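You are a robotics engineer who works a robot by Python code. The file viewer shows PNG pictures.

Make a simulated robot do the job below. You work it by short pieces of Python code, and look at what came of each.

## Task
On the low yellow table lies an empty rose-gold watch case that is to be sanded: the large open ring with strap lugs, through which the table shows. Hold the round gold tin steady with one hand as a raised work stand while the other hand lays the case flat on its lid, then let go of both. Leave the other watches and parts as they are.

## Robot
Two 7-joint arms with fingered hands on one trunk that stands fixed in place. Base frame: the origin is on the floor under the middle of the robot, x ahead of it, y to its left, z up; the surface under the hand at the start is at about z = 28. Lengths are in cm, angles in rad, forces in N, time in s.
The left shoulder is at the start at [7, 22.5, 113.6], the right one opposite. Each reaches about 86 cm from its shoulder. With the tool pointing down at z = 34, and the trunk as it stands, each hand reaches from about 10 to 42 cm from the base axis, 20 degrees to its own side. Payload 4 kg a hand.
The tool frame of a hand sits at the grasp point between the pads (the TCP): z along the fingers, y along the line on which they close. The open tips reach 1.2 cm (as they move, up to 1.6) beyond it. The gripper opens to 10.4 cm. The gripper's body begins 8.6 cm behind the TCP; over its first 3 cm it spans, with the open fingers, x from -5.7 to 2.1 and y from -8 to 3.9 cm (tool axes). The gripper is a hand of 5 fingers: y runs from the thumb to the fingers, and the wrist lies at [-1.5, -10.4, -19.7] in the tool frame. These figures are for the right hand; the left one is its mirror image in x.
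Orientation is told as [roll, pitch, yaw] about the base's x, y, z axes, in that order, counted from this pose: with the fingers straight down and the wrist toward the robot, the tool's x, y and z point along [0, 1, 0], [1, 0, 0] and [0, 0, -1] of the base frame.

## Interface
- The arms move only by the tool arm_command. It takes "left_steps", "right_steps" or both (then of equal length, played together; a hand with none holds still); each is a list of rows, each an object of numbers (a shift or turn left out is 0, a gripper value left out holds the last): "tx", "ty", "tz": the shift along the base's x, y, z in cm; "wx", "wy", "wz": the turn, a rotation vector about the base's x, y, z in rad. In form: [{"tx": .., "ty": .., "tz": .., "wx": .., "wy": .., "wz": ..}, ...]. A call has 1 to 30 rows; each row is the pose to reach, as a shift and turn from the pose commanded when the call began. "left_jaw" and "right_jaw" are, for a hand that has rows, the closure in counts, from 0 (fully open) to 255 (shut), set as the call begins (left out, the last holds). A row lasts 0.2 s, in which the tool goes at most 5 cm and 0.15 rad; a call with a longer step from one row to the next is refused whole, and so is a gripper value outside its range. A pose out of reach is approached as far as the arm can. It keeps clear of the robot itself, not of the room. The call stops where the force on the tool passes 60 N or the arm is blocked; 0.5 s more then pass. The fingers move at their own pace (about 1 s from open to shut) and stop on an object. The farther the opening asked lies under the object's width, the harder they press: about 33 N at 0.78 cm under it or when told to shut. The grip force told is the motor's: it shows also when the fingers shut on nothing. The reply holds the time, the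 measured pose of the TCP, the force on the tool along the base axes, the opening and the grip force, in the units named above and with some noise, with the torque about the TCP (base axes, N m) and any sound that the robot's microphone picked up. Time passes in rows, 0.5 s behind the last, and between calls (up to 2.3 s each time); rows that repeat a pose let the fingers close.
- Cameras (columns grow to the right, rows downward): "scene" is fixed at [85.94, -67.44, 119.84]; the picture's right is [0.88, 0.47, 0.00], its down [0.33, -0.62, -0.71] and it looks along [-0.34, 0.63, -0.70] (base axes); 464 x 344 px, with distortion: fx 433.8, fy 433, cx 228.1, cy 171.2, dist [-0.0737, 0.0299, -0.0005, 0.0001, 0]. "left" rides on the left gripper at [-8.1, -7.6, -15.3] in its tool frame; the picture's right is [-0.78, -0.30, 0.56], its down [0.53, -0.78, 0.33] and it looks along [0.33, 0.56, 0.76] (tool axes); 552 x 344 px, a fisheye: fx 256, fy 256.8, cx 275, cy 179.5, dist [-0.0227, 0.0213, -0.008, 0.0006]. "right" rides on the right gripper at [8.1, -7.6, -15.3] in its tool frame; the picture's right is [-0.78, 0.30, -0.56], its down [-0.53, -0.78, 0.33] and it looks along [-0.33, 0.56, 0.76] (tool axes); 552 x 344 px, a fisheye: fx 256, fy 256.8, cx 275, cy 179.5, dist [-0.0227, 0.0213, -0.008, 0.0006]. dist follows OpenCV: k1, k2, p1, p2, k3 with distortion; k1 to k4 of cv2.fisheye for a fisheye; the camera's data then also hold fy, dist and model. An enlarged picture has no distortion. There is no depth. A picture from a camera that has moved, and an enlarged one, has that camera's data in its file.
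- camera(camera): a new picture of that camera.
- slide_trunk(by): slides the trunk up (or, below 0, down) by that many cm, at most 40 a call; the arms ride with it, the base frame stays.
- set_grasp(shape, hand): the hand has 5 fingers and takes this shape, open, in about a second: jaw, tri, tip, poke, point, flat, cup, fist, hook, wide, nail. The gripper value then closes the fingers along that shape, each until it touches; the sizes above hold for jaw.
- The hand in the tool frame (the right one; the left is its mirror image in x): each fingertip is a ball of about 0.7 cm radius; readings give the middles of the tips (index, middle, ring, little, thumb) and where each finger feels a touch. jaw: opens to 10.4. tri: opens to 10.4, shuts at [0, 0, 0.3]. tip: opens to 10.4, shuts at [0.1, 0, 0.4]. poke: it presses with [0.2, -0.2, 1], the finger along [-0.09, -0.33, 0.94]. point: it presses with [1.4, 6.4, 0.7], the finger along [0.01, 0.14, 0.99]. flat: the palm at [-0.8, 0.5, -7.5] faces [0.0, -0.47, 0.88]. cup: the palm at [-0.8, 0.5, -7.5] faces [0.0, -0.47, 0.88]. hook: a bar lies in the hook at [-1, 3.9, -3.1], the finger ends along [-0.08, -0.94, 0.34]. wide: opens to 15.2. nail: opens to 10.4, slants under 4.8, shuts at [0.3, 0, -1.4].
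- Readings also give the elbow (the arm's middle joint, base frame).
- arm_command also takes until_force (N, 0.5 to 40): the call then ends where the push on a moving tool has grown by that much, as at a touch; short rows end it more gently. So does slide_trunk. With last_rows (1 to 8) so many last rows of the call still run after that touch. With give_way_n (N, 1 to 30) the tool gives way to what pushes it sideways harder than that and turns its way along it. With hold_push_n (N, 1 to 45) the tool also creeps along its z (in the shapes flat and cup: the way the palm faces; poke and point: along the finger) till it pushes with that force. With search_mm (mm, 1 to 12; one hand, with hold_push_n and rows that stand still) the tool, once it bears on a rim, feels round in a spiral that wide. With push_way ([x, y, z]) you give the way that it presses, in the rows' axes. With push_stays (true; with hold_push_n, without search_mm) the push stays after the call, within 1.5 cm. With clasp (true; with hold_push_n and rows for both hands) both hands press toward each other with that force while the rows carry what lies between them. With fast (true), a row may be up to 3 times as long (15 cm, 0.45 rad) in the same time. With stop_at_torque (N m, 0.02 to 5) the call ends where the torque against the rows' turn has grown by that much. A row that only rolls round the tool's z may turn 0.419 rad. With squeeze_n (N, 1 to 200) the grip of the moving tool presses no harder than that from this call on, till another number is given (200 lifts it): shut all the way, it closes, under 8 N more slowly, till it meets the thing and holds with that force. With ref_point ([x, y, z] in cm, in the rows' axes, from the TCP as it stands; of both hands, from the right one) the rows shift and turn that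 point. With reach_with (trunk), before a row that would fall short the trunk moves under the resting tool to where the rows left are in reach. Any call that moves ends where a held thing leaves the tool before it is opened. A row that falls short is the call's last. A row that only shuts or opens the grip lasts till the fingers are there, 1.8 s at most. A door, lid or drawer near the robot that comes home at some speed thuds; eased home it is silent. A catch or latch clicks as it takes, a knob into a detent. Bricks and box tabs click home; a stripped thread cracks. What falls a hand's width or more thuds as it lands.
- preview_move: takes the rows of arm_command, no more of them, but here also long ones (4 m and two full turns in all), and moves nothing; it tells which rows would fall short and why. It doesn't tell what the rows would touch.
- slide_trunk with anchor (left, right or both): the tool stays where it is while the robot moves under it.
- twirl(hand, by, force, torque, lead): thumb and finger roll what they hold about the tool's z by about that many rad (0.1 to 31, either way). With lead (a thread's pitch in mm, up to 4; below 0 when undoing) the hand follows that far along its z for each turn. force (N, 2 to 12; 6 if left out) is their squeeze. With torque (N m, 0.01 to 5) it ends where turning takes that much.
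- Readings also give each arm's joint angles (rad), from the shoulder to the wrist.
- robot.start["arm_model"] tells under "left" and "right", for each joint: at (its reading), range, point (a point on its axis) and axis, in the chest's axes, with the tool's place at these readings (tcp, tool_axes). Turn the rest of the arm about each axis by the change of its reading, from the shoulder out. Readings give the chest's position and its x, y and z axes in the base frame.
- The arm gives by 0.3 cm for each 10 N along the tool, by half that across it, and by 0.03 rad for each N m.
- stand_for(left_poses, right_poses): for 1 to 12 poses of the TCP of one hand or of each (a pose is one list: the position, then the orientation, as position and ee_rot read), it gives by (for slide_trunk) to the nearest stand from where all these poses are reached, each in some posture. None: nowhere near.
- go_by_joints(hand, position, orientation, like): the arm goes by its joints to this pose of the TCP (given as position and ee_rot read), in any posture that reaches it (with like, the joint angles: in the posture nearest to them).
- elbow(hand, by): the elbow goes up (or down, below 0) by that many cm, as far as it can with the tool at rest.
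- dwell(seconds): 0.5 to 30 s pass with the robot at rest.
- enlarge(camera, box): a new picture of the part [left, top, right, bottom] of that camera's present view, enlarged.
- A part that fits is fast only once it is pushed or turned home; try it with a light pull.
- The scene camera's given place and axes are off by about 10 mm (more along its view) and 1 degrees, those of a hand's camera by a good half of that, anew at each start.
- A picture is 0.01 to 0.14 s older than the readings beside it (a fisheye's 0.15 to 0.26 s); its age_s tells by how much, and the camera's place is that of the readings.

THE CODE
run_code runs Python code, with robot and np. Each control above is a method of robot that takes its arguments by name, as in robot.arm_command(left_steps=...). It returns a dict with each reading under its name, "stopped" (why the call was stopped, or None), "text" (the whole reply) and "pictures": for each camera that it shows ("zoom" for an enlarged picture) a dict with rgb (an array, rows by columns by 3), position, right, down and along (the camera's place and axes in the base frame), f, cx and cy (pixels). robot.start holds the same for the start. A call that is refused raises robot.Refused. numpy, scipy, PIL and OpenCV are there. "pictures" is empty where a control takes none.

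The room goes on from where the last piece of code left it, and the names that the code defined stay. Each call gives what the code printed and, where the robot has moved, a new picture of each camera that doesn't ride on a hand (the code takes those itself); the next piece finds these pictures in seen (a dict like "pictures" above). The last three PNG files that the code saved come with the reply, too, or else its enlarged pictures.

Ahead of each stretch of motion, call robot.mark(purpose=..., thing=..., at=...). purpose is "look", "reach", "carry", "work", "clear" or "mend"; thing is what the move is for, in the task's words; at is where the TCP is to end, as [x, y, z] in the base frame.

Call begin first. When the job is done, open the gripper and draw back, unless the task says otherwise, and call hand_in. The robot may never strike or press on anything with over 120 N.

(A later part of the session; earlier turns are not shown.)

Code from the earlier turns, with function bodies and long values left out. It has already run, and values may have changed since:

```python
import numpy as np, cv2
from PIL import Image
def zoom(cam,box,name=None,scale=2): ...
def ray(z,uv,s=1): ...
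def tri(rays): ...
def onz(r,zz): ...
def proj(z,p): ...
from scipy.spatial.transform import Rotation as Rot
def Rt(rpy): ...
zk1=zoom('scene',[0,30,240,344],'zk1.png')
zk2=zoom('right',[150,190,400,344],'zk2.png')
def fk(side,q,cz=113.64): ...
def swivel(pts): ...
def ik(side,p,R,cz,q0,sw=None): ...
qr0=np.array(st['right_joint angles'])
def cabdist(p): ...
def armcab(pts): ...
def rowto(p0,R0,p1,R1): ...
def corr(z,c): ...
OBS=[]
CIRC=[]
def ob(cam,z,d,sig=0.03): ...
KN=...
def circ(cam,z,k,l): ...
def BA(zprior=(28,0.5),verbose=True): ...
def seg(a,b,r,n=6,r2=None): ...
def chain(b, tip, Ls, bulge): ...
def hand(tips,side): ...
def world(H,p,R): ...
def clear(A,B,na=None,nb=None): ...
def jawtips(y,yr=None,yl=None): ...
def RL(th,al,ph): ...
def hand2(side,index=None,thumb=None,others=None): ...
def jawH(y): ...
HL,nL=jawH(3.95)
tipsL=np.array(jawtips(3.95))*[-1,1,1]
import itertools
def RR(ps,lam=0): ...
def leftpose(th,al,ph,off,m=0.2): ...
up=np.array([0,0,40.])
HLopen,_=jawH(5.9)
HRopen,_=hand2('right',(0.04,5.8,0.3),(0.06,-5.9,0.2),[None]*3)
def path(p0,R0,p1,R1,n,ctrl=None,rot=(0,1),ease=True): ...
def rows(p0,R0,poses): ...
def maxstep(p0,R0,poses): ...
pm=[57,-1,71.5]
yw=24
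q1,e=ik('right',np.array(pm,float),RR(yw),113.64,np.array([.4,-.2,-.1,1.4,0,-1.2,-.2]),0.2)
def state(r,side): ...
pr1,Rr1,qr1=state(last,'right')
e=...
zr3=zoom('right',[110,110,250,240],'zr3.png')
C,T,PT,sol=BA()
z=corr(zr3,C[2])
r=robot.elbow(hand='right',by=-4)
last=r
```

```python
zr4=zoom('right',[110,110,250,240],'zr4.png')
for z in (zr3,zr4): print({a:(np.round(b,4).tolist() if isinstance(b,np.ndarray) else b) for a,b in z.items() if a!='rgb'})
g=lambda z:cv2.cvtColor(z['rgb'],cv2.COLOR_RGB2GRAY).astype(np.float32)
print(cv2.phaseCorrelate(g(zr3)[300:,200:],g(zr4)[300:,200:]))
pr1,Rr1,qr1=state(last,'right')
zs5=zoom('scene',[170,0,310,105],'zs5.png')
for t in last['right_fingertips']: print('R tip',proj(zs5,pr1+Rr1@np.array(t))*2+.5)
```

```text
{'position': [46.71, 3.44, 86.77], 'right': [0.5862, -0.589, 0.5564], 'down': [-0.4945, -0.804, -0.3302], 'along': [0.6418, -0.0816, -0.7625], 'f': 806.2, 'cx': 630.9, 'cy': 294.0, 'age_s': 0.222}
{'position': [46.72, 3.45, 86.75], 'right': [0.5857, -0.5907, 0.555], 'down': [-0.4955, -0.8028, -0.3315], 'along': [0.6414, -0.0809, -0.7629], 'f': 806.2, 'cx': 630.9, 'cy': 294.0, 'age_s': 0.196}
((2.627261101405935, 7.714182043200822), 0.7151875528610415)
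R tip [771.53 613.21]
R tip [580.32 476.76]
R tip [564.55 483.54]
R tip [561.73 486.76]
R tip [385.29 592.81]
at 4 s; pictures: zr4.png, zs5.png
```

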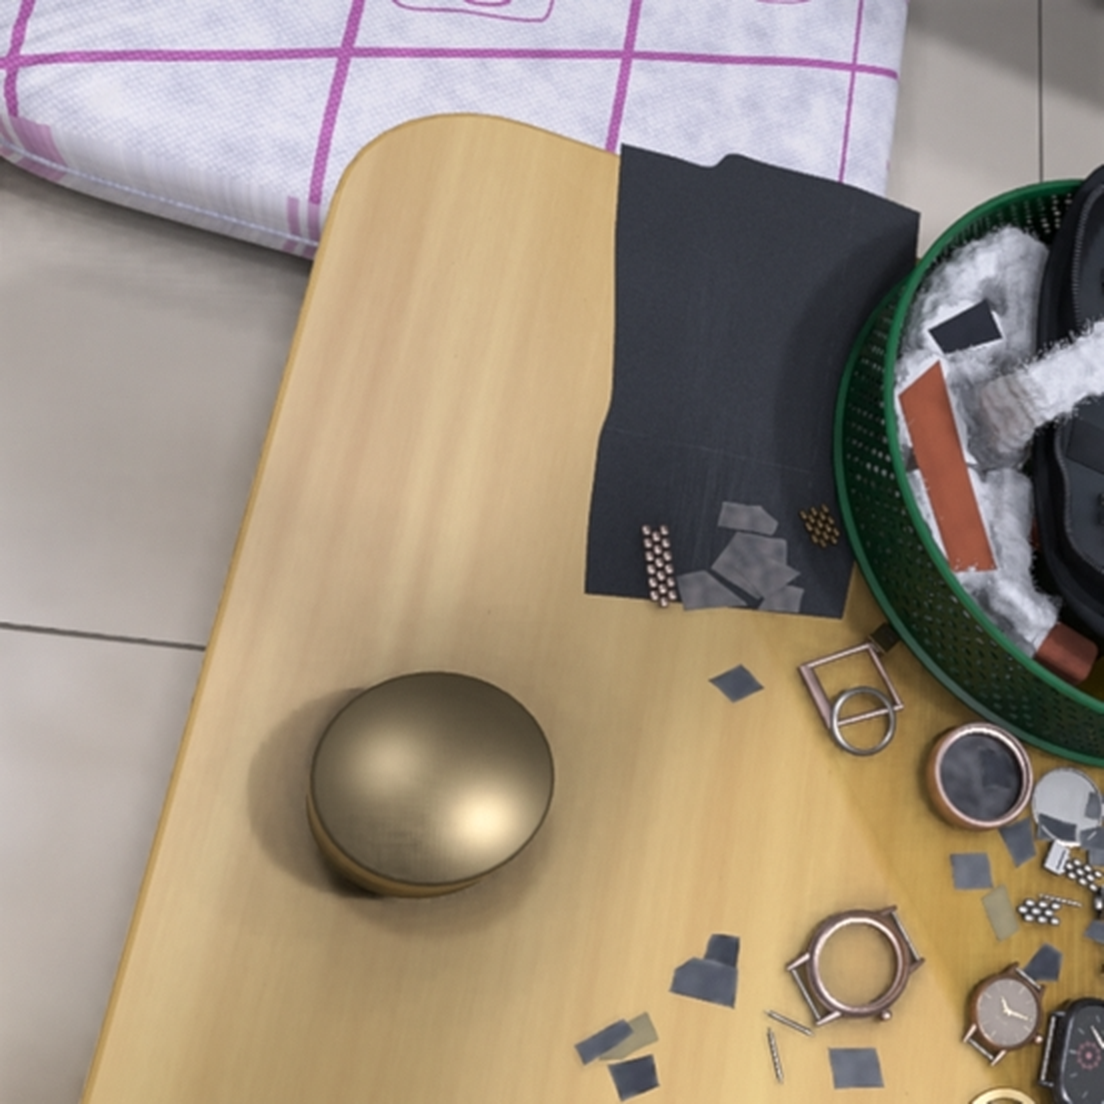

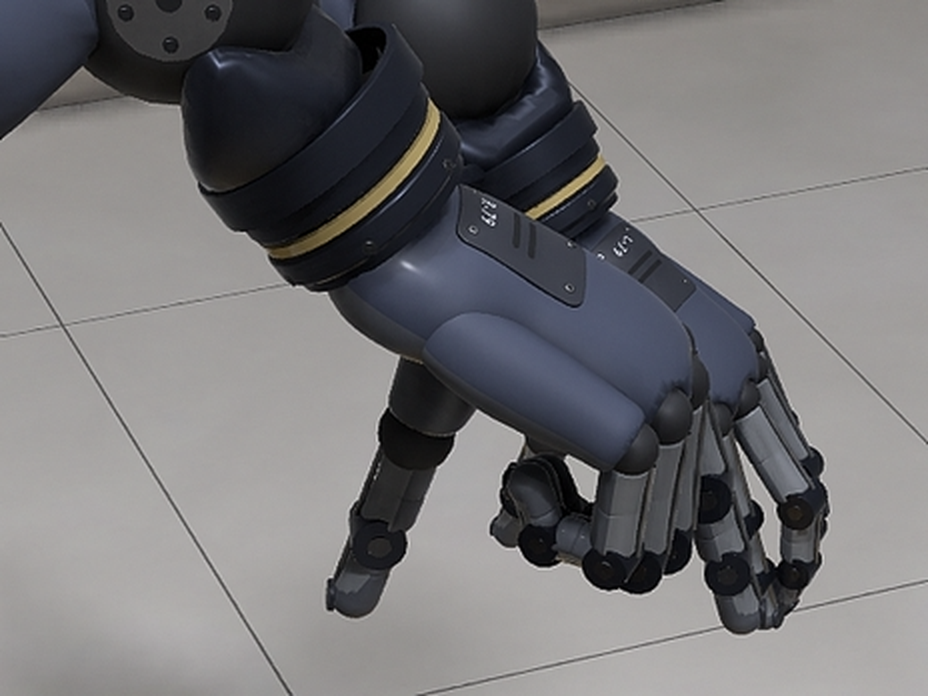

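```python
OBS[:]=[o for o in OBS if o[1] is not zr3];CIRC[:]=[o for o in CIRC if o[1] is not zr3]
ob('right',zr4,dict(lugA=(789,966),lugB=(819,1023),lugC=(922,960),lugD=(894,908),c2a=(829,1048),c2b=(875,1048),c2c=(884,1088),c2d=(833,1087),pinA=(781,1081),pinB=(770,1028),pinC=(765,1011),pinD=(813,1034),c4=(735,1007),chip1=(736,683),chip2=(855,1068),chip3=(633,1077),pc1=(585,593),pc2=(842,618),crown=(886,1015)),0.04)
circ('right',zr4,'top',[(311,781),(437,671),(555,778),(429,885)])
circ('right',zr4,'bot',[(414,898)])
KN+=[('scene',zs5,pr1+Rr1@np.array(last['right_fingertips'][0]),(740,611),0.12),('scene',zs5,pr1+Rr1@np.array(last['right_fingertips'][4]),(355,592),0.12)]
C,T,PT,sol=BA()
zt=T[0];tin=np.array([T[1],T[2],zt])
pl1,Rl1,ql1=state(last,'left')
pg,Rg=leftpose(55,-10,30,1.0)
lh=pg+up+np.array([-2.0,3.5,7]);print(pg,lh)
hov=np.array([69.3,-3.65,zt+40+7.5])
n=10
PL=path(pl1,Rl1,lh,Rg,n,ctrl=[(52,25,72)]);PR=path(pr1,Rr1,hov,RR(47.4),n,rot=(0,0.9))
print(maxstep(pl1,Rl1,PL),maxstep(pr1,Rr1,PR))
q=ql1.copy();q2=qr1.copy()
def armsph(pts): return np.array(seg(pts[1],pts[3],5,8)+seg(pts[3],pts[5],4.0,12,3.6))
for (a,A),(b,B) in zip(PL,PR):
    q,e=ik('left',a,A,113.64,q);q2,e2=ik('right',b,B,113.64,q2);pa=fk('left',q)[2];pb=fk('right',q2)[2]
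    print(a,round(e,2),round(swivel(pa),2),pa[3],round(clear(np.r_[world(HLopen,a,A),armsph(pa)],np.r_[world(HRopen,b,B),armsph(pb)]),1),round(swivel(pb),2),round(armcab(pb),1))
print(q,q2,armcab(pb-up))
print(robot.preview_move(left_steps=rows(pl1,Rl1,PL),right_steps=rows(pr1,Rr1,PR))['text'])
```

```text
rms 0.5889723262022871 max 3.46388544204676
[[-0.24  0.16 -0.03  0.04  0.83 -0.02]
 [-0.08 -0.3  -0.33 -0.07  0.66 -0.52]
 [-0.14 -0.03  0.57 -0.17 -0.26 -0.4 ]]
table,tin xy,rtop,rbot,h [27.93 61.11  9.85  3.44  3.29  3.09] sd [0.11 0.1  0.06 0.01 0.03 0.04]
case [69.12 -3.68 28.2 ] axis deg -9.726432683546088 len 4.535425754346774 w 2.2870878174716323 crown [68.76 -5.79 28.27] sd [0.12 0.08 0.12]
[60.55 10.6  30.67] [58.55 14.1  77.67]
(np.float64(3.5428668756051422), 0.130929782190667) (np.float64(1.6464631627947872), 0.05680638247382652)
[49.47 26.2  56.68] 0.0 0.53 [ 8.44 33.18 82.4 ] 17.8 -0.22 11.4
[50.05 25.77 59.54] 0.0 0.53 [ 7.85 33.68 82.56] 17.2 -0.24 10.7
[50.83 25.06 62.74] 0.0 0.52 [ 7.39 33.84 82.61] 17.1 -0.26 10.0
[51.79 24.01 65.98] 0.0 0.48 [ 7.14 33.48 82.47] 17.5 -0.28 9.5
[52.91 22.63 69.04] 0.0 0.43 [ 7.15 32.5  82.14] 18.2 -0.3 9.4
[54.14 20.96 71.73] 0.0 0.35 [ 7.37 30.91 81.68] 19.0 -0.31 9.6
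[55.41 19.09 73.95] 0.0 0.26 [ 7.75 28.85 81.22] 19.5 -0.32 10.3
[56.64 17.2  75.67] 0.0 0.17 [ 8.2  26.58 80.86] 18.5 -0.33 11.5
[57.73 15.46 76.89] 0.0 0.08 [ 8.64 24.44 80.68] 17.3 -0.33 12.7
[58.55 14.1  77.67] 0.0 0.01 [ 8.99 22.76 80.64] 16.5 -0.33 13.5
[-0.    0.01  0.    1.8   0.41 -0.63  0.62] [ 0.88 -0.01 -0.42  0.83  0.65 -1.11 -0.58] 6.9192113731858695
every row is in reach
left fingertips at the last pose, as now bent (base frame): [[63.8, 16.4, 79.1], [63.6, 17.3, 77.7], [63.2, 18.6, 76.5], [61.8, 20.6, 76.3], [53.6, 11.0, 76.6]]
right fingertips at the last pose, as now bent (base frame): [[73.3, 0.5, 75.3], [69.8, -4.6, 80.2], [70.7, -6.0, 81.0], [71.5, -6.9, 81.6], [65.3, -8.2, 75.3]]
at 4 s; pictures: scene
```

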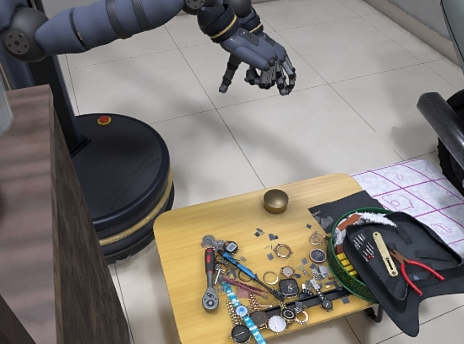

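```python
robot.mark(purpose='reach',thing='round gold tin (left hand) and watch case (right hand)',at=[60.6,10.6,30.7])
r=robot.arm_command(left_steps=rows(pl1,Rl1,PL),right_steps=rows(pr1,Rr1,PR),right_jaw=138);print(r['text']);last=r
cmdL=PL[-1];cmdR=PR[-1]
pb=fk('right',np.array(r['right_joint angles']))[2];print(swivel(pb),armcab(pb),armcab(pb-up))
```

```text
time_s: 6.1
left_position: [58.5, 13.81, 77.81]
left_ee_rot: [-0.961, -0.172, 0.524]
left_force: [-0.9, -0.4, -0.1]
left_torque: [-0.04, 0.0, 0.01]
left_opening: 10.4
left_grip_force: 0.1
left_shape: jaw
left_fingertips: [[-0.6, 5.87, 0.24], [1.1, 5.92, 0.38], [2.79, 5.96, 0.02], [4.28, 5.66, -1.89], [0.0, -5.92, 0.16]]
left_joint angles: [0.012, 0.173, -0.147, 1.806, 0.284, -0.578, 0.927]
left_elbow: [9.49, 27.88, 81.2]
right_position: [69.46, -3.7, 75.47]
right_ee_rot: [-0.001, -0.007, 0.832]
right_force: [0.5, 0.2, 0.2]
right_torque: [-0.03, 0.0, 0.03]
right_opening: 4.78
right_grip_force: 0.0
right_shape: nail
right_fingertips: [[0.09, 3.16, -1.36], [-0.91, -0.34, -4.71], [-2.55, -0.73, -5.49], [-3.62, -0.8, -6.14], [0.17, -3.19, -1.46]]
right_joint angles: [0.922, 0.061, -0.6, 0.831, 0.81, -1.052, -0.52]
right_elbow: [34.06, -23.54, 95.14]
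left joints allow a turn about the tool's z of: [5.411, -0.524]
right joints allow a turn about the tool's z of: [1.745, -0.349]
trunk travel left (down, up): [-63.1, 30.9]
chest position: [-0.03, 0.13, 113.65]
chest axes: [[1.0, 0.0, -0.0002], [0.0, 1.0, -0.0001], [0.0002, 0.0001, 1.0]]
-0.5288044681508276 13.567564730078345 4.941647022964619
at 6 s; pictures: scene
```

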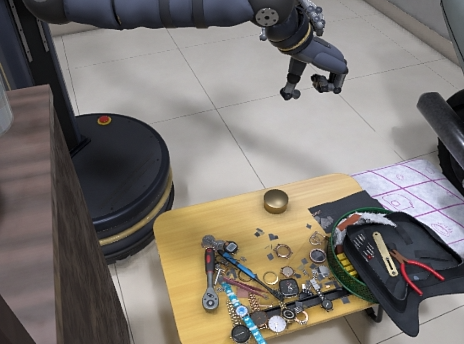

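```python
pl2,Rl2,ql2=state(last,'left');pr2,Rr2,qr2=state(last,'right')
for zrel in (69,68.5,68,67.5,67,66.5):
    r=robot.preview_move(right_steps=[rowto(cmdR[0],cmdR[1],[69.12,-3.68,zrel],RR(47.4))])
    print(zrel,r['text'].split('\n')[0][:130],ik('right',np.array([69.12,-3.68,zrel]),RR(47.4),113.64,qr2)[0][3])
k2=corr(zk2,C[2]);k1=corr(zk1,C[0])
print([onz(ray(k2,uv,2),0) for uv in [(220,662),(630,450)]],[onz(ray(k2,(225,695),2),h) for h in (2,4,6)],[onz(ray(k2,(460,822),2),h) for h in (36,38,40,42)],[onz(ray(k2,(495,792),2),h) for h in (36,38,40,42)])
for h in (80,81,82,83,84): print(h,[onz(ray(k1,uv,2),h) for uv in [(135,123),(160,690)]])
L2=robot.camera(camera='left')['pictures']['left'];R2=robot.camera(camera='right')['pictures']['right']
Image.fromarray(L2['rgb']).resize((1104,688),Image.LANCZOS).save('l.png');Image.fromarray(R2['rgb']).resize((1104,688),Image.LANCZOS).save('r.png')
zs6=zoom('scene',[0,0,360,130],'zs6.png')
```

```text
69 every row is in reach 0.6089145512650456
68.5 every row is in reach 0.5818457652058732
68 every row is in reach 0.5526082494344989
67.5 every row is in reach 0.5207281778343966
67 every row is in reach 0.4855123069007013
66.5 every row is in reach 0.4458719914143649
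[array([ 33.35, -29.26,   0.  ]), array([ 62.79, -58.91,   0.  ])] [array([ 31.69, -30.01,   2.  ]), array([ 31.74, -29.39,   4.  ]), array([ 31.8 , -28.76,   6.  ])] [array([ 31.49, -30.33,  36.  ]), array([ 31.61, -29.11,  38.  ]), array([ 31.73, -27.88,  40.  ]), array([ 31.85, -26.65,  42.  ])] [array([ 32.79, -31.51,  36.  ]), array([ 32.84, -30.21,  38.  ]), array([ 32.89, -28.92,  40.  ]), array([ 32.94, -27.63,  42.  ])]
80 [array([ 31.51, -27.39,  80.  ]), array([ 64.22, -59.46,  80.  ])]
81 [array([ 32.88, -28.41,  81.  ]), array([ 64.76, -59.67,  81.  ])]
82 [array([ 34.24, -29.42,  82.  ]), array([ 65.3 , -59.87,  82.  ])]
83 [array([ 35.61, -30.43,  83.  ]), array([ 65.85, -60.08,  83.  ])]
84 [array([ 36.97, -31.45,  84.  ]), array([ 66.39, -60.29,  84.  ])]
at 6 s; pictures: scene, l.png, r.png, zs6.png
```

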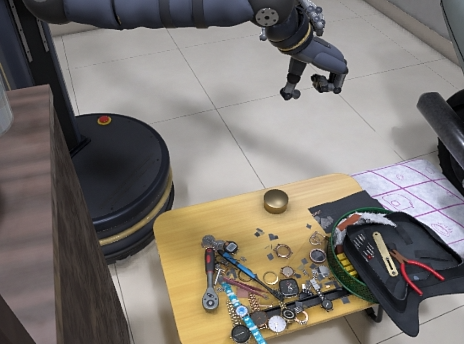

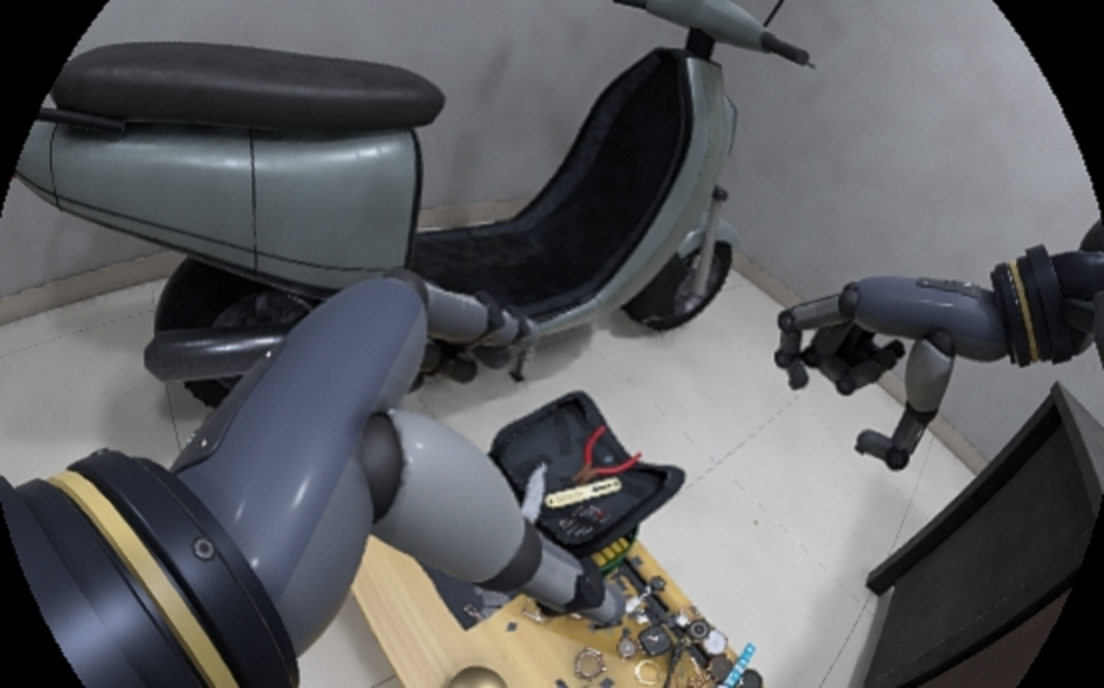

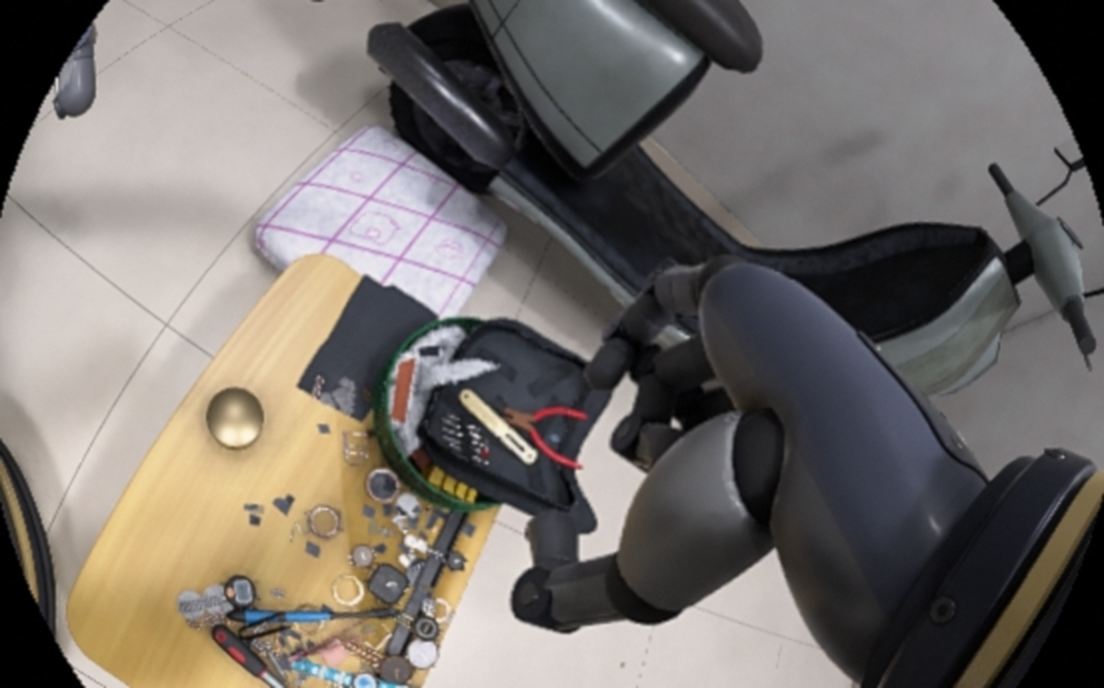

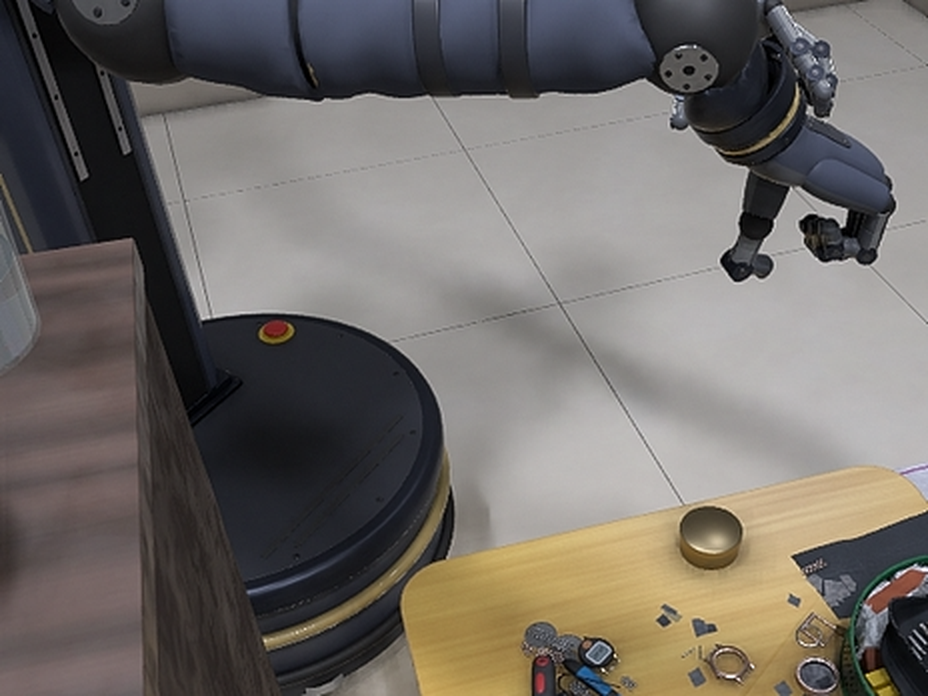

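```python
zn3=zoom('left',[375,120,505,250],'zn3.png')
zn4=zoom('right',[240,115,400,330],'zn4.png')
zn5=zoom('scene',[265,25,365,105],'zn5.png')
for t in last['right_fingertips']:
    p=pr2+Rr2@np.array(t);print(proj(corr(zn3,C[1]),p)*2+.5,proj(corr(zn4,C[2]),p)*2+.5,proj(corr(zn5,C[0]),p)*2+.5)
```

```text
[127.1  574.15] [411.66 322.52] [566.9  543.83]
[364.4  558.65] [559.11 488.57] [464.06 460.4 ]
[426.1  527.62] [683.44 562.53] [492.44 472.72]
[462.27 498.33] [777.58 597.95] [521.45 472.91]
[367.44 754.8 ] [299.1  673.74] [291.88 596.35]
at 6 s; pictures: zn3.png, zn4.png, zn5.png
```

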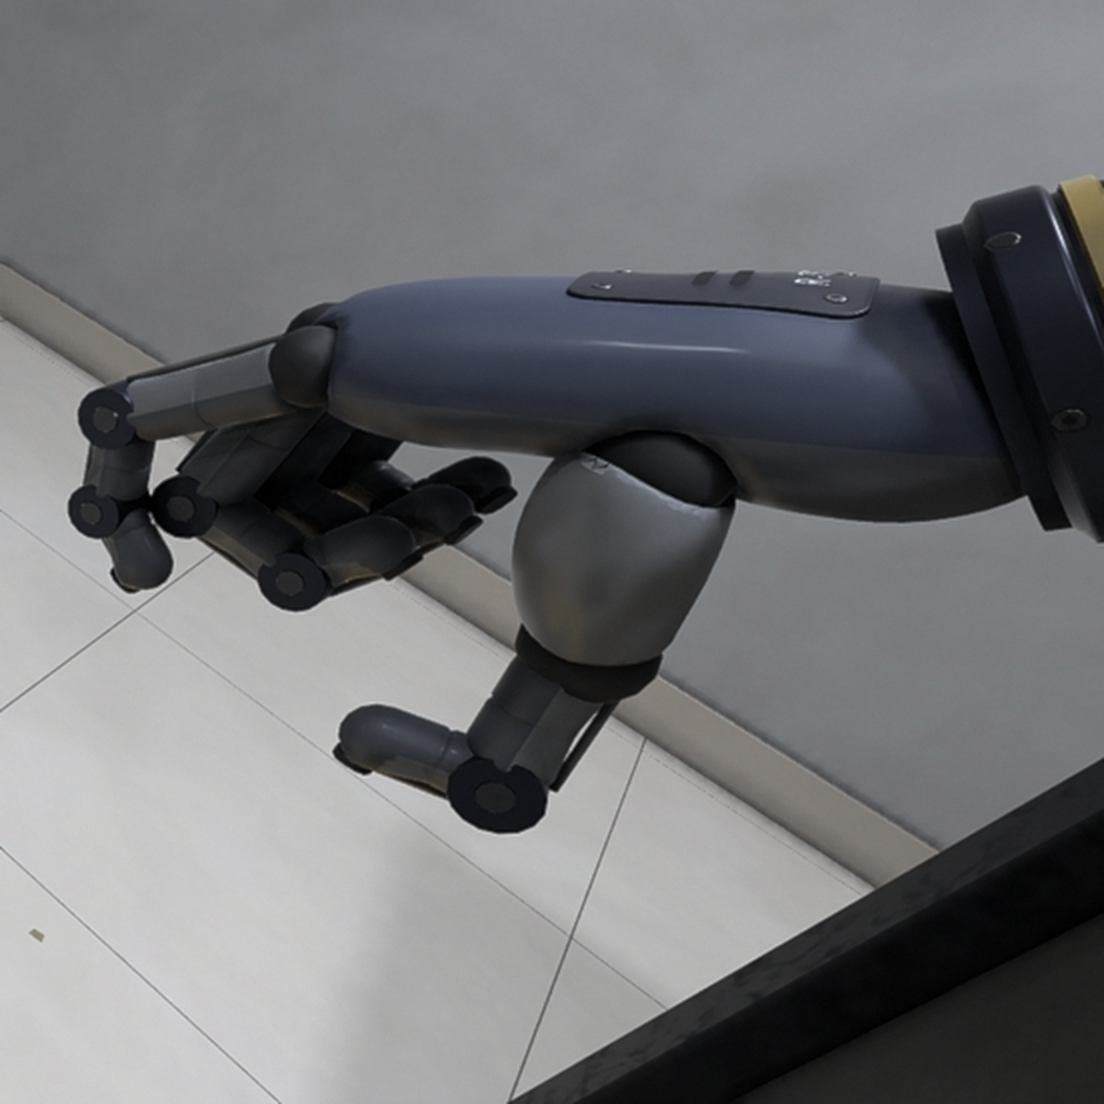

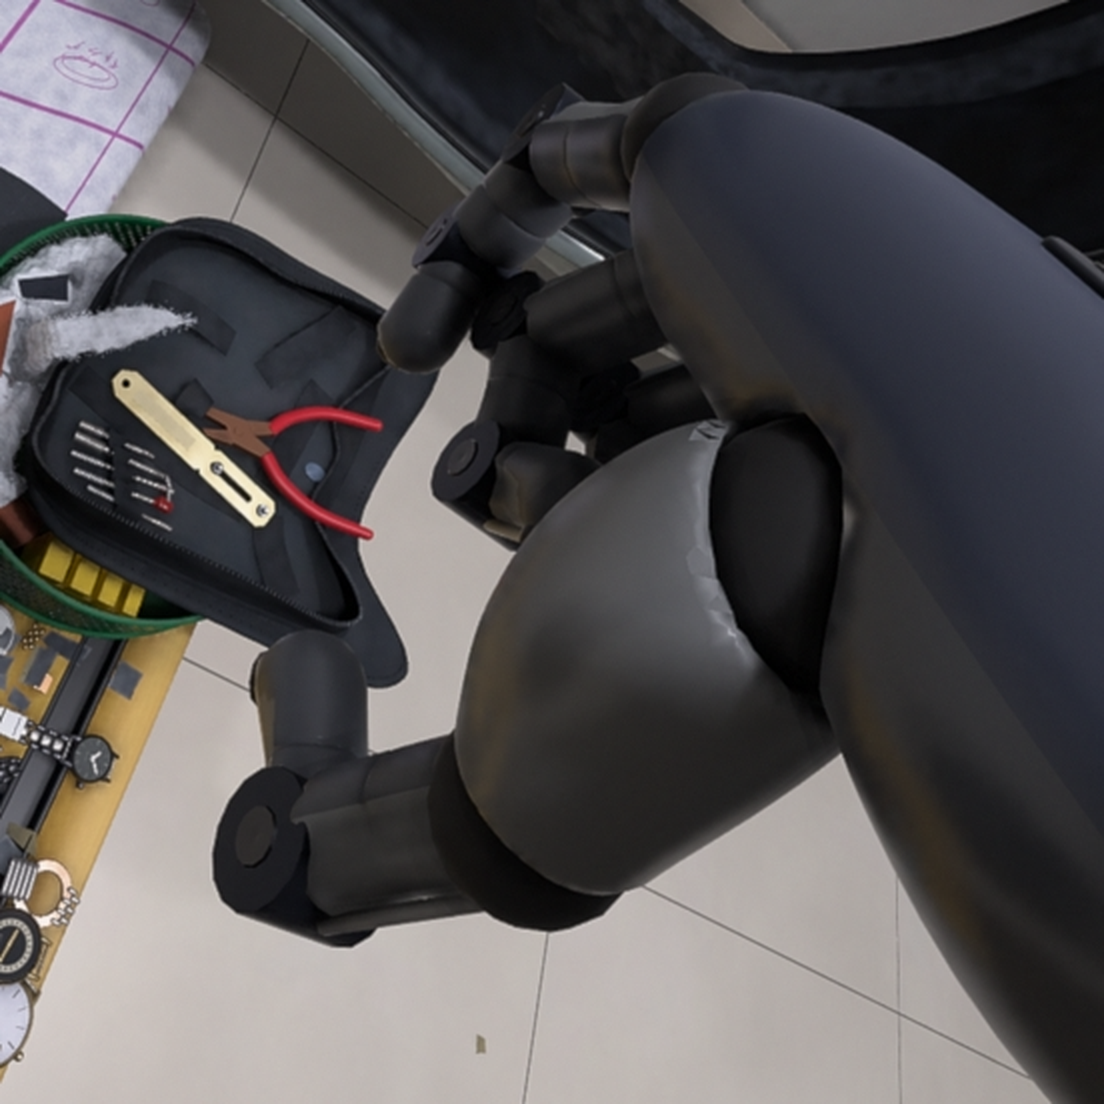

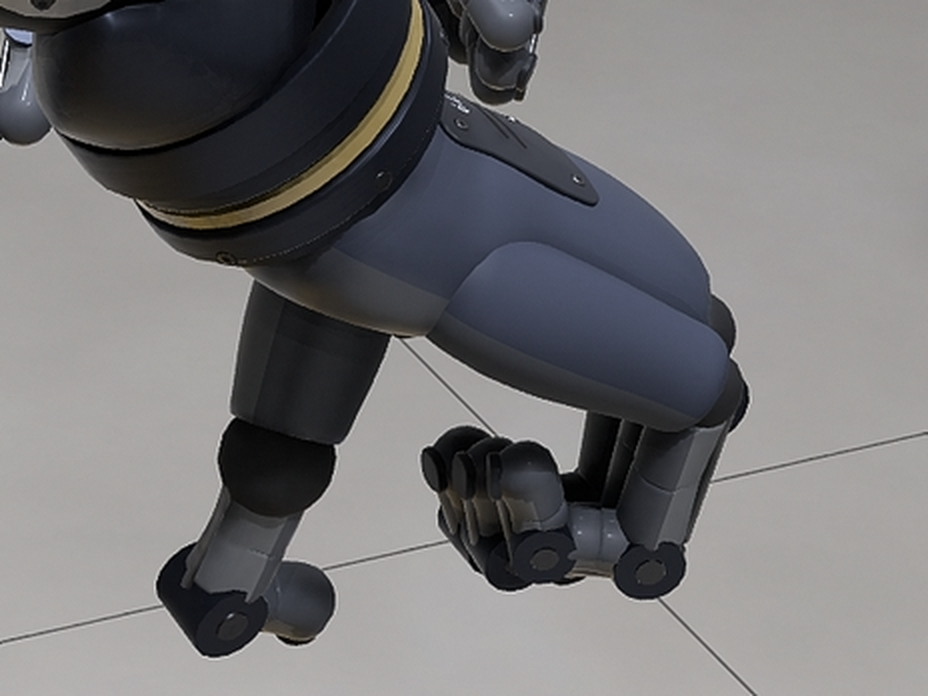

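```python
a3=corr(zn3,C[1]);a4=corr(zn4,C[2])
J={'itip':((140,558),(424,325)),'ttip':((375,737),(308,682)),'ipipcap':((104,417),(530,125)),'idipcap':((90,512),(434,236)),'mpipcap':((180,508),(497,305)),'mdipcap':((289,582),(461,456)),'tipcap':((496,797),(256,835)),'tmcp':((592,655),(530,820)),'imcp':((315,365),(700,150)),'tbase':((645,500),(780,560))}
for k,(a,b) in J.items():
    p,e=tri([ray(a3,(a[0]-10,a[1]+17),2),ray(a4,(b[0]-10,b[1]-5),2)]);print(k,Rr2.T@(p-pr2),np.array(e))
def ontool(z,uv,x,p,R):
    o,d=ray(z,uv,2);o=R.T@(o-p);d=R.T@d;return o+d*(x-o[0])/d[0]
for k,uv,x in [('inail',(117,580),0.1),('inail2',(133,592),0.1),('tnail',(337,752),0.2),('tnail2',(367,774),0.2),('flange',(1045,528),-1.5),('flange top',(937,232),-1.5)]:
    print(k,ontool(a3,(uv[0]-10,uv[1]+17),x,pr2,Rr2))
```

```text
itip [ 0.14  3.11 -1.45] [0.04 0.04]
ttip [ 0.11 -3.18 -1.39] [0.03 0.03]
ipipcap [ 0.96  5.65 -4.2 ] [0.01 0.01]
idipcap [ 0.7   4.6  -1.85] [0.01 0.01]
mpipcap [-0.19  3.17 -2.97] [0.01 0.01]
mdipcap [-0.23  0.3  -3.04] [0.01 0.01]
tipcap [ 0.67 -5.4  -2.26] [0.03 0.03]
tmcp [-0.69 -4.62 -5.37] [0.02 0.02]
imcp [ 0.92  2.77 -7.86] [0.02 0.02]
tbase [ 0.68 -2.97 -9.01] [0.22 0.22]
inail [ 0.1   3.18 -0.52]
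inail2 [ 0.1   2.7  -0.53]
tnail [ 0.2  -2.88 -0.58]
tnail2 [ 0.2  -3.59 -0.61]
flange [ -1.5   -7.33 -11.12]
flange top [ -1.5   -3.07 -14.34]
at 6 s; pictures: none, as the robot has not moved
```

```python
def nailH(w):
    d=(w-4.8)/2;S={}
    S['index']=seg((1.3,2.85,-7.9),(0.4,5.65+d*.4,-4.2),1.05,5,0.95)+seg((0.4,5.65+d*.4,-4.2),(0.1,4.6+d*.9,-1.85),.95,4,.85)[1:]+seg((0.1,4.6+d*.9,-1.85),(0.1,3.16+d,-1.35),.8,3,.75)[1:]
    mc=[(1.3,2.85,-7.9),(-0.6,3.2,-7.7),(-2.7,2.9,-7.9),(-4.8,2.2,-8.4)]
    for nm,m,c in zip(('middle','ring','little'),mc[1:],([(-0.8,3.17,-3.0),(-0.85,0.3,-3.0),(-0.9,-0.34,-4.7)],[(-2.6,2.7,-3.4),(-2.55,0,-3.7),(-2.55,-0.73,-5.5)],[(-4.4,2.4,-3.9),(-3.9,-0.1,-4.3),(-3.6,-0.8,-6.1)])):
        S[nm]=seg(m,c[0],1.05,5,1.0)+seg(c[0],c[1],1.0,4,.9)[1:]+seg(c[1],c[2],.85,3,.7)[1:]
    S['thumb']=seg((0.8,-3,-9),(-0.6,-4.6-d*.5,-5.4),1.5,5,1.2)+seg((-0.6,-4.6-d*.5,-5.4),(-0.15,-5.4-d,-2.26),1.1,4,1.1)[1:]+seg((-0.15,-5.4-d,-2.26),(0.17,-3.19-d,-1.4),.9,4,.75)[1:]
    S['palm']=sum([seg(m,(x,-4.2,-11.8),1.15,7,1.6)[1:] for m,x in zip(mc,(0.9,-0.7,-2.3,-4.0))],[])
    S['wrist']=seg((-1.5,-6.4,-14.4),(-1.5,-10.4,-19.7),3.6,4,4.0)+[np.r_[np.array([-1.5,-5.5,-13.1])+2.4*(np.cos(a)*np.array([1,0,0])+np.sin(a)*np.array([0,.8,-.6])),0.9] for a in np.linspace(0,6.28,13)[:-1]]
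    cam=np.array([8.1,-7.6,-15.3])-1.3*np.array([-.33,.56,.76])
    S['cam']=[np.r_[cam,2.1]]+seg(cam,(1,-7.5,-16),0.8,4)[1:]+[np.r_[cam+[-1.5,-2,-1.5],1.0]]
    return np.array(sum(S.values(),[])),sum([[k]*len(v) for k,v in S.items()],[])
HRn,nRn=nailH(5.0)
HLmid,_=jawH(5.0)
def leftpose(th,al,ph,off,m=0.25):
    R=RL(*np.radians([th,al,0]));W=np.r_[world(HL,np.zeros(3),R),world(HLmid,np.zeros(3),R)]
    h=m-(W[:,2]-W[:,3]).min();tp=tipsL@R.T
    p=np.array([-(tp[1,0]+tp[4,0])/2,off-(tp[1,1]+tp[4,1])/2,h]);Z=Rot.from_euler('z',np.radians(ph)).as_matrix()
    return tin+Z@p,Z@R,tp[:,2]+h
CZ=73.64
zplace=zt+3.25-0.55
out=[]
for th,al,off in itertools.product((45,50,55,58,62),(-4,-8,-12,-15),(0.5,1.0)):
    p,R,hs=leftpose(th,al,0,off)
    if not(1.0<hs[4]<2.65 and hs[1]<2.75): continue
    W=world(HL,p,R)
    cl=[(clear(W,world(HRn,np.r_[tin[:2]+[0,-0.3],zplace],RR(ps)),nL,nRn),ps) for ps in range(-180,180,5)]
    cl.sort(key=lambda c:-c[0][0])
    print(th,al,off,hs,[(float(c[0][0]),c[0][1],c[0][2],c[1]) for c in cl[:4]])
```

```text
45 -4 0.5 [3.14 1.87 0.95 1.06 2.23] [(-0.13, 'palm', 'thumb', -80), (-0.13, 'thumb', 'thumb', -75), (-0.22, 'palm', 'thumb', -85), (-0.41, 'palm', 'thumb', -90)]
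45 -4 1.0 [3.14 1.87 0.95 1.06 2.23] [(0.36, 'palm', 'thumb', -80), (0.19, 'palm', 'thumb', -85), (0.1, 'thumb', 'thumb', -75), (0.03, 'palm', 'thumb', -90)]
45 -8 0.5 [3.12 1.86 0.95 1.06 1.67] [(-0.05, 'thumb', 'thumb', -70), (-0.11, 'palm', 'thumb', -75), (-0.24, 'thumb', 'thumb', -65), (-0.29, 'palm', 'thumb', -80)]
45 -8 1.0 [3.12 1.86 0.95 1.06 1.67] [(0.35, 'palm', 'thumb', -75), (0.21, 'thumb', 'thumb', -70), (0.14, 'palm', 'thumb', -80), (-0.0, 'index', 'index', -10)]
45 -12 0.5 [3.16 1.91 1.01 1.12 1.17] [(0.13, 'thumb', 'thumb', -65), (-0.11, 'palm', 'thumb', -70), (-0.16, 'thumb', 'thumb', -60), (-0.26, 'thumb', 'thumb', -15)]
45 -12 1.0 [3.16 1.91 1.01 1.12 1.17] [(0.36, 'palm', 'thumb', -70), (0.27, 'thumb', 'thumb', -65), (0.13, 'palm', 'thumb', -75), (0.12, 'thumb', 'thumb', -15)]
45 -15 0.5 [3.61 2.38 1.49 1.59 1.22] [(0.09, 'thumb', 'thumb', -60), (-0.06, 'palm', 'thumb', -65), (-0.22, 'thumb', 'thumb', -55), (-0.3, 'palm', 'thumb', -70)]
45 -15 1.0 [3.61 2.38 1.49 1.59 1.22] [(0.39, 'palm', 'thumb', -65), (0.17, 'thumb', 'thumb', -60), (0.16, 'palm', 'thumb', -70), (-0.02, 'palm', 'thumb', -75)]
50 -4 0.5 [3.44 2.07 1.03 0.95 2.49] [(0.35, 'thumb', 'thumb', -80), (0.34, 'palm', 'thumb', -85), (0.13, 'palm', 'thumb', -90), (-0.03, 'cam', 'wrist', -75)]
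50 -4 1.0 [3.44 2.07 1.03 0.95 2.49] [(0.77, 'palm', 'thumb', -85), (0.59, 'thumb', 'thumb', -80), (0.54, 'palm', 'thumb', -90), (0.38, 'palm', 'thumb', -95)]
50 -8 0.5 [3.42 2.07 1.03 0.95 1.93] [(0.43, 'thumb', 'thumb', -75), (0.3, 'palm', 'thumb', -80), (0.16, 'thumb', 'thumb', -70), (0.04, 'palm', 'thumb', -85)]
50 -8 1.0 [3.42 2.07 1.03 0.95 1.93] [(0.71, 'palm', 'thumb', -80), (0.65, 'thumb', 'thumb', -75), (0.48, 'palm', 'thumb', -85), (0.36, 'thumb', 'thumb', -70)]
50 -12 0.5 [3.39 2.05 1.03 0.95 1.36] [(0.5, 'thumb', 'thumb', -70), (0.28, 'palm', 'thumb', -75), (0.16, 'thumb', 'thumb', -65), (0.01, 'palm', 'thumb', -80)]
50 -12 1.0 [3.39 2.05 1.03 0.95 1.36] [(0.7, 'palm', 'thumb', -75), (0.63, 'thumb', 'thumb', -70), (0.46, 'palm', 'thumb', -80), (0.32, 'thumb', 'thumb', -65)]
50 -15 0.5 [3.65 2.33 1.32 1.24 1.22] [(0.37, 'palm', 'thumb', -70), (0.36, 'thumb', 'thumb', -65), (0.09, 'palm', 'thumb', -75), (0.06, 'thumb', 'thumb', -60)]
50 -15 1.0 [3.65 2.33 1.32 1.24 1.22] [(0.8, 'palm', 'thumb', -70), (0.54, 'palm', 'thumb', -75), (0.53, 'thumb', 'thumb', -65), (0.33, 'palm', 'thumb', -80)]
55 -8 0.5 [3.81 2.37 1.22 0.95 2.28] [(0.83, 'palm', 'thumb', -80), (0.59, 'palm', 'thumb', -85), (0.59, 'thumb', 'thumb', -75), (0.4, 'palm', 'thumb', -90)]
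55 -8 1.0 [3.81 2.37 1.22 0.95 2.28] [(1.11, 'thumb', 'thumb', -80), (1.04, 'palm', 'thumb', -85), (0.87, 'palm', 'thumb', -90), (0.81, 'thumb', 'thumb', -75)]
55 -12 0.5 [3.77 2.35 1.21 0.95 1.7 ] [(0.85, 'palm', 'thumb', -75), (0.6, 'palm', 'thumb', -80), (0.53, 'thumb', 'thumb', -70), (0.4, 'palm', 'thumb', -85)]
55 -12 1.0 [3.77 2.35 1.21 0.95 1.7 ] [(1.06, 'palm', 'thumb', -80), (1.05, 'thumb', 'thumb', -75), (0.83, 'palm', 'thumb', -85), (0.7, 'thumb', 'thumb', -70)]
55 -15 0.5 [3.73 2.33 1.21 0.95 1.27] [(0.71, 'thumb', 'thumb', -70), (0.7, 'palm', 'thumb', -75), (0.45, 'palm', 'thumb', -80), (0.4, 'thumb', 'thumb', -65)]
55 -15 1.0 [3.73 2.33 1.21 0.95 1.27] [(1.16, 'palm', 'thumb', -75), (0.89, 'palm', 'thumb', -80), (0.86, 'thumb', 'thumb', -70), (0.65, 'palm', 'thumb', -85)]
58 -8 0.5 [4.03 2.55 1.33 0.95 2.48] [(0.99, 'thumb', 'thumb', -80), (0.91, 'palm', 'thumb', -85), (0.71, 'palm', 'thumb', -90), (0.67, 'thumb', 'thumb', -75)]
58 -8 1.0 [4.03 2.55 1.33 0.95 2.48] [(1.37, 'palm', 'thumb', -85), (1.21, 'thumb', 'thumb', -80), (1.14, 'palm', 'thumb', -90), (0.97, 'palm', 'thumb', -95)]
58 -12 0.5 [3.99 2.53 1.32 0.95 1.9 ] [(0.94, 'palm', 'thumb', -80), (0.9, 'thumb', 'thumb', -75), (0.68, 'palm', 'thumb', -85), (0.57, 'thumb', 'thumb', -70)]
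58 -12 1.0 [3.99 2.53 1.32 0.95 1.9 ] [(1.39, 'palm', 'thumb', -80), (1.13, 'palm', 'thumb', -85), (1.09, 'thumb', 'thumb', -75), (0.93, 'palm', 'thumb', -90)]
58 -15 0.5 [3.95 2.51 1.32 0.95 1.47] [(1.06, 'palm', 'thumb', -75), (0.76, 'palm', 'thumb', -80), (0.75, 'thumb', 'thumb', -70), (0.51, 'palm', 'thumb', -85)]
58 -15 1.0 [3.95 2.51 1.32 0.95 1.47] [(1.26, 'thumb', 'thumb', -75), (1.21, 'palm', 'thumb', -80), (0.97, 'palm', 'thumb', -85), (0.84, 'thumb', 'thumb', -70)]
62 -15 0.5 [4.22 2.73 1.46 0.95 1.71] [(1.17, 'palm', 'thumb', -80), (1.13, 'thumb', 'thumb', -75), (0.92, 'palm', 'thumb', -85), (0.73, 'index', 'thumb', -90)]
62 -15 1.0 [4.22 2.73 1.46 0.95 1.71] [(1.62, 'palm', 'thumb', -80), (1.36, 'index', 'thumb', -85), (1.23, 'thumb', 'thumb', -75), (0.99, 'index', 'thumb', -90)]
at 6 s; pictures: none, as the robot has not moved
```

```python
def armsph(pts): return np.array(seg(pts[1],pts[3],5,8)+seg(pts[3],pts[5],4.3,16,3.7))
for ph in (40,50,60,70,80,90):
    p,R,hs=leftpose(58,-11,ph,1.0);W=world(HL,p,R)
    qL,eL=ik('left',p,R,CZ,ql2,0.3);pa=fk('left',qL,CZ)[2]
    u=np.array([-np.sin(np.radians(ph)),np.cos(np.radians(ph))])
    pR=np.r_[tin[:2]-0.3*u,zplace];o=[]
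    for sw in (-0.45,-0.8):
        qR,eR=ik('right',pR,RR(ph-80),CZ,qr2,sw);pb=fk('right',qR,CZ)[2];WR=world(HRn,pR,RR(ph-80))
        o.append((round(eR,2),qR,'LhandRarm',round(clear(W,armsph(pb)),1),'LarmR',round(clear(armsph(pa),np.r_[WR,armsph(pb)]),1),'cab',round(armcab(pb),1)))
    print(ph,round(eL,2),qL,pa[3],pa[5],clear(W,WR,nL,nRn));print('   ',o)
    r=robot.preview_move(left_steps=[rowto(*cmdL,p+up,R)]*2,right_steps=[rowto(*cmdR,pR+up+[3,-4,5],RR(ph-80)),rowto(*cmdR,pR+up,RR(ph-80))])
    print('   ',[l[:200] for l in r['text'].split('\n') if 'fingertips' not in l])
```

```text
40 0.0 [ 0.08  0.19 -0.42  1.53 -0.64 -0.4   1.96] [11.35 27.85 41.31] [39.94 16.22 37.84] (np.float64(1.4), 'thumb', 'thumb')
    [(np.float64(0.96), array([ 0.88, -0.4 , -0.95,  0.6 , -0.14, -1.45,  1.62]), 'LhandRarm', np.float64(1.1), 'LarmR', np.float64(9.4), 'cab', np.float64(18.1)), (np.float64(0.49), array([ 0.97, -0.4 , -1.18,  0.53,  0.11, -1.42,  1.7 ]), 'LhandRarm', np.float64(1.5), 'LarmR', np.float64(9.6), 'cab', np.float64(17.8))]
    ["right hand would fall short: row 2 (row 2: the arm would meet the robot's body; short by 2.9 cm and 0.0 rad; the last pose is in reach with the trunk moved by -15.0 cm; with reach_with the robot looks"]
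50 0.0 [ 0.1   0.18 -0.53  1.52 -0.91 -0.64  2.29] [12.08 27.25 41.33] [39.16 12.44 37.84] (np.float64(1.4), 'thumb', 'thumb')
    [(np.float64(0.0), array([ 0.84, -0.39, -0.87,  0.65, -0.23, -1.37,  1.44]), 'LhandRarm', np.float64(0.7), 'LarmR', np.float64(8.4), 'cab', np.float64(18.2)), (np.float64(0.0), array([ 0.94, -0.34, -1.17,  0.65,  0.08, -1.38,  1.56]), 'LhandRarm', np.float64(1.1), 'LarmR', np.float64(9.0), 'cab', np.float64(16.6))]
    ['every row is in reach']
60 0.0 [ 0.15  0.15 -0.64  1.48 -1.01 -0.89  2.45] [13.61 26.06 41.45] [39.04  8.59 37.85] (np.float64(1.4), 'thumb', 'thumb')
    [(np.float64(0.0), array([ 0.79, -0.32, -0.88,  0.8 , -0.2 , -1.33,  1.27]), 'LhandRarm', np.float64(0.4), 'LarmR', np.float64(7.2), 'cab', np.float64(17.0)), (np.float64(0.0), array([ 0.9 , -0.25, -1.17,  0.8 ,  0.09, -1.33,  1.41]), 'LhandRarm', np.float64(0.8), 'LarmR', np.float64(8.1), 'cab', np.float64(14.8))]
    ['every row is in reach']
70 0.0 [ 0.22  0.09 -0.73  1.4  -1.05 -1.13  2.56] [15.66 24.18 41.78] [39.6   4.78 37.85] (np.float64(1.4), 'thumb', 'thumb')
    [(np.float64(0.0), array([ 0.75, -0.27, -0.87,  0.9 , -0.15, -1.26,  1.1 ]), 'LhandRarm', np.float64(0.5), 'LarmR', np.float64(6.1), 'cab', np.float64(15.8)), (np.float64(0.0), array([ 0.88, -0.19, -1.16,  0.9 ,  0.11, -1.26,  1.26]), 'LhandRarm', np.float64(0.8), 'LarmR', np.float64(7.3), 'cab', np.float64(13.2))]
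    ['every row is in reach']
80 0.0 [ 0.3   0.02 -0.79  1.28 -1.05 -1.34  2.65] [17.97 21.67 42.46] [40.8   1.12 37.85] (np.float64(1.4), 'thumb', 'thumb')
    [(np.float64(0.0), array([ 0.73, -0.22, -0.86,  0.97, -0.08, -1.19,  0.91]), 'LhandRarm', np.float64(1.1), 'LarmR', np.float64(5.2), 'cab', np.float64(14.6)), (np.float64(0.0), array([ 0.86, -0.13, -1.15,  0.97,  0.16, -1.18,  1.09]), 'LhandRarm', np.float64(1.1), 'LarmR', np.float64(6.4), 'cab', np.float64(11.7))]
    ['every row is in reach']
90 0.0 [ 0.38 -0.07 -0.82  1.13 -1.04 -1.52  2.75] [20.44 18.67 43.67] [42.63 -2.27 37.85] (np.float64(1.4), 'thumb', 'thumb')
    [(np.float64(0.0), array([ 0.72, -0.18, -0.84,  1.01,  0.01, -1.12,  0.71]), 'LhandRarm', np.float64(1.8), 'LarmR', np.float64(4.5), 'cab', np.float64(13.5)), (np.float64(0.0), array([ 0.85, -0.09, -1.13,  1.01,  0.23, -1.1 ,  0.9 ]), 'LhandRarm', np.float64(1.6), 'LarmR', np.float64(5.9), 'cab', np.float64(10.4))]
    ['every row is in reach']
at 6 s; pictures: scene
```

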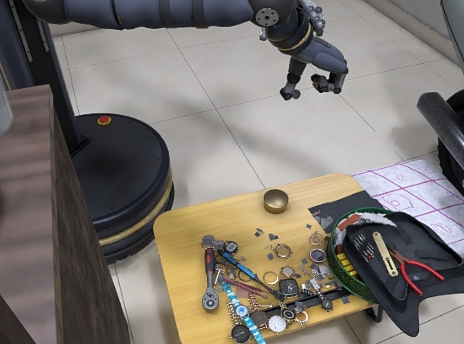

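```python
z=corr(zr4,C[2])
print('basket rim',[onz(ray(z,uv,2),zt+7)[:2] for uv in [(890,420),(920,550),(980,630),(1090,705)]])
robot.mark(purpose='reach',thing='rose-gold watch case',at=[69.1,-3.7,28.0])
r=robot.elbow(hand='right',by=-3);last=r
pb=fk('right',np.array(r['right_joint angles']))[2];print(r['stopped'],r['right_elbow'],r['right_position'],r['chest position'],swivel(pb),armcab(pb-up))
```

```text
basket rim [array([79.95, 11.79]), array([77.67,  7.19]), array([77.68,  3.57]), array([79.55, -1.11])]
None [33.72, -22.46, 94.38] [69.4, -3.63, 75.42] [-0.03, 0.01, 113.84] -0.4086953715376254 6.075694098061493
at 7 s; pictures: scene
```

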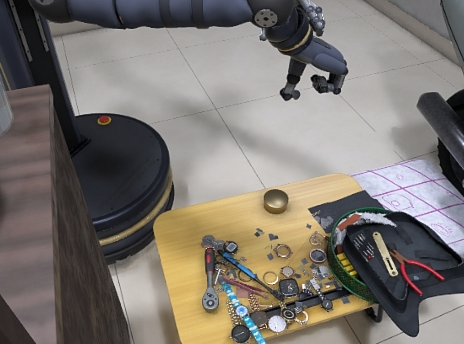

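```python
print(last['text'])
qr3=np.array(last['right_joint angles'])
for zrel in (75.4,73,71,69,67.3,66.5,66):
    o=[]
    for sw in (-0.2,-0.41,-0.6,-0.8):
        q,e=ik('right',np.array([69.12,-3.68,zrel]),RR(47.4),113.64,qr3,sw);o.append(round(float(armcab(fk('right',q)[2]-up)),1))
    print(zrel,round(q[3],2),o)
for zrel in (66,65.5,65,64.5):
    print(zrel,robot.preview_move(right_steps=[rowto(cmdR[0],cmdR[1],[69.12,-3.68,zrel],RR(47.4))])['text'].split('\n')[0][:130])
ze=zoom('scene',[0,0,160,110],'ze.png')
S=corr(ze,C[0]);el=np.array(last['right_elbow']);pts=fk('right',qr3)[2]
print(proj(S,el)*2,2*S['f']/((el-S['position'])@S['along']),proj(S,pts[4])*2,proj(S,pts[5])*2)
```

```text
time_s: 6.8
left_position: [58.47, 13.85, 77.76]
left_ee_rot: [-0.964, -0.17, 0.524]
left_force: [-0.4, -0.2, 0.7]
left_torque: [-0.01, -0.02, -0.02]
left_opening: 10.4
left_grip_force: 0.0
left_shape: jaw
left_fingertips: [[-0.6, 5.87, 0.24], [1.1, 5.92, 0.38], [2.79, 5.96, 0.02], [4.28, 5.66, -1.89], [0.0, -5.92, 0.16]]
left_joint angles: [0.01, 0.175, -0.147, 1.801, 0.288, -0.572, 0.923]
left_elbow: [9.63, 27.88, 81.34]
right_position: [69.4, -3.63, 75.42]
right_ee_rot: [0.0, -0.005, 0.833]
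right_force: [0.4, 0.0, 0.2]
right_torque: [0.02, 0.0, -0.01]
right_opening: 4.78
right_grip_force: 0.1
right_shape: nail
right_fingertips: [[0.09, 3.16, -1.36], [-0.91, -0.34, -4.71], [-2.55, -0.73, -5.49], [-3.62, -0.8, -6.14], [0.17, -3.19, -1.46]]
right_joint angles: [0.895, 0.019, -0.49, 0.824, 0.719, -1.079, -0.564]
right_elbow: [33.72, -22.46, 94.38]
right hand out of reach, approached as far as the arm can: row 1
trunk travel left (down, up): [-63.1, 30.9]
chest position: [-0.03, 0.01, 113.84]
chest axes: [[1.0, 0.0, -0.0002], [0.0, 1.0, -0.0001], [0.0002, 0.0001, 1.0]]
75.4 0.85 [8.1, 6.0, 4.3, 2.9]
73 0.78 [8.3, 6.4, 4.9, 3.6]
71 0.7 [8.5, 6.9, 5.5, 4.3]
69 0.61 [8.8, 7.4, 6.3, 5.3]
67.3 0.51 [9.1, 8.0, 7.1, 6.3]
66.5 0.45 [9.3, 8.4, 7.7, 7.0]
66 0.4 [9.4, 8.7, 8.0, 7.5]
66 every row is in reach
65.5 every row is in reach
65 every row is in reach
64.5 every row is in reach
[340.25 -18.87] 38.189917199336975 [718.3   58.67] [1532.49   53.73]
at 7 s; pictures: scene, ze.png
```

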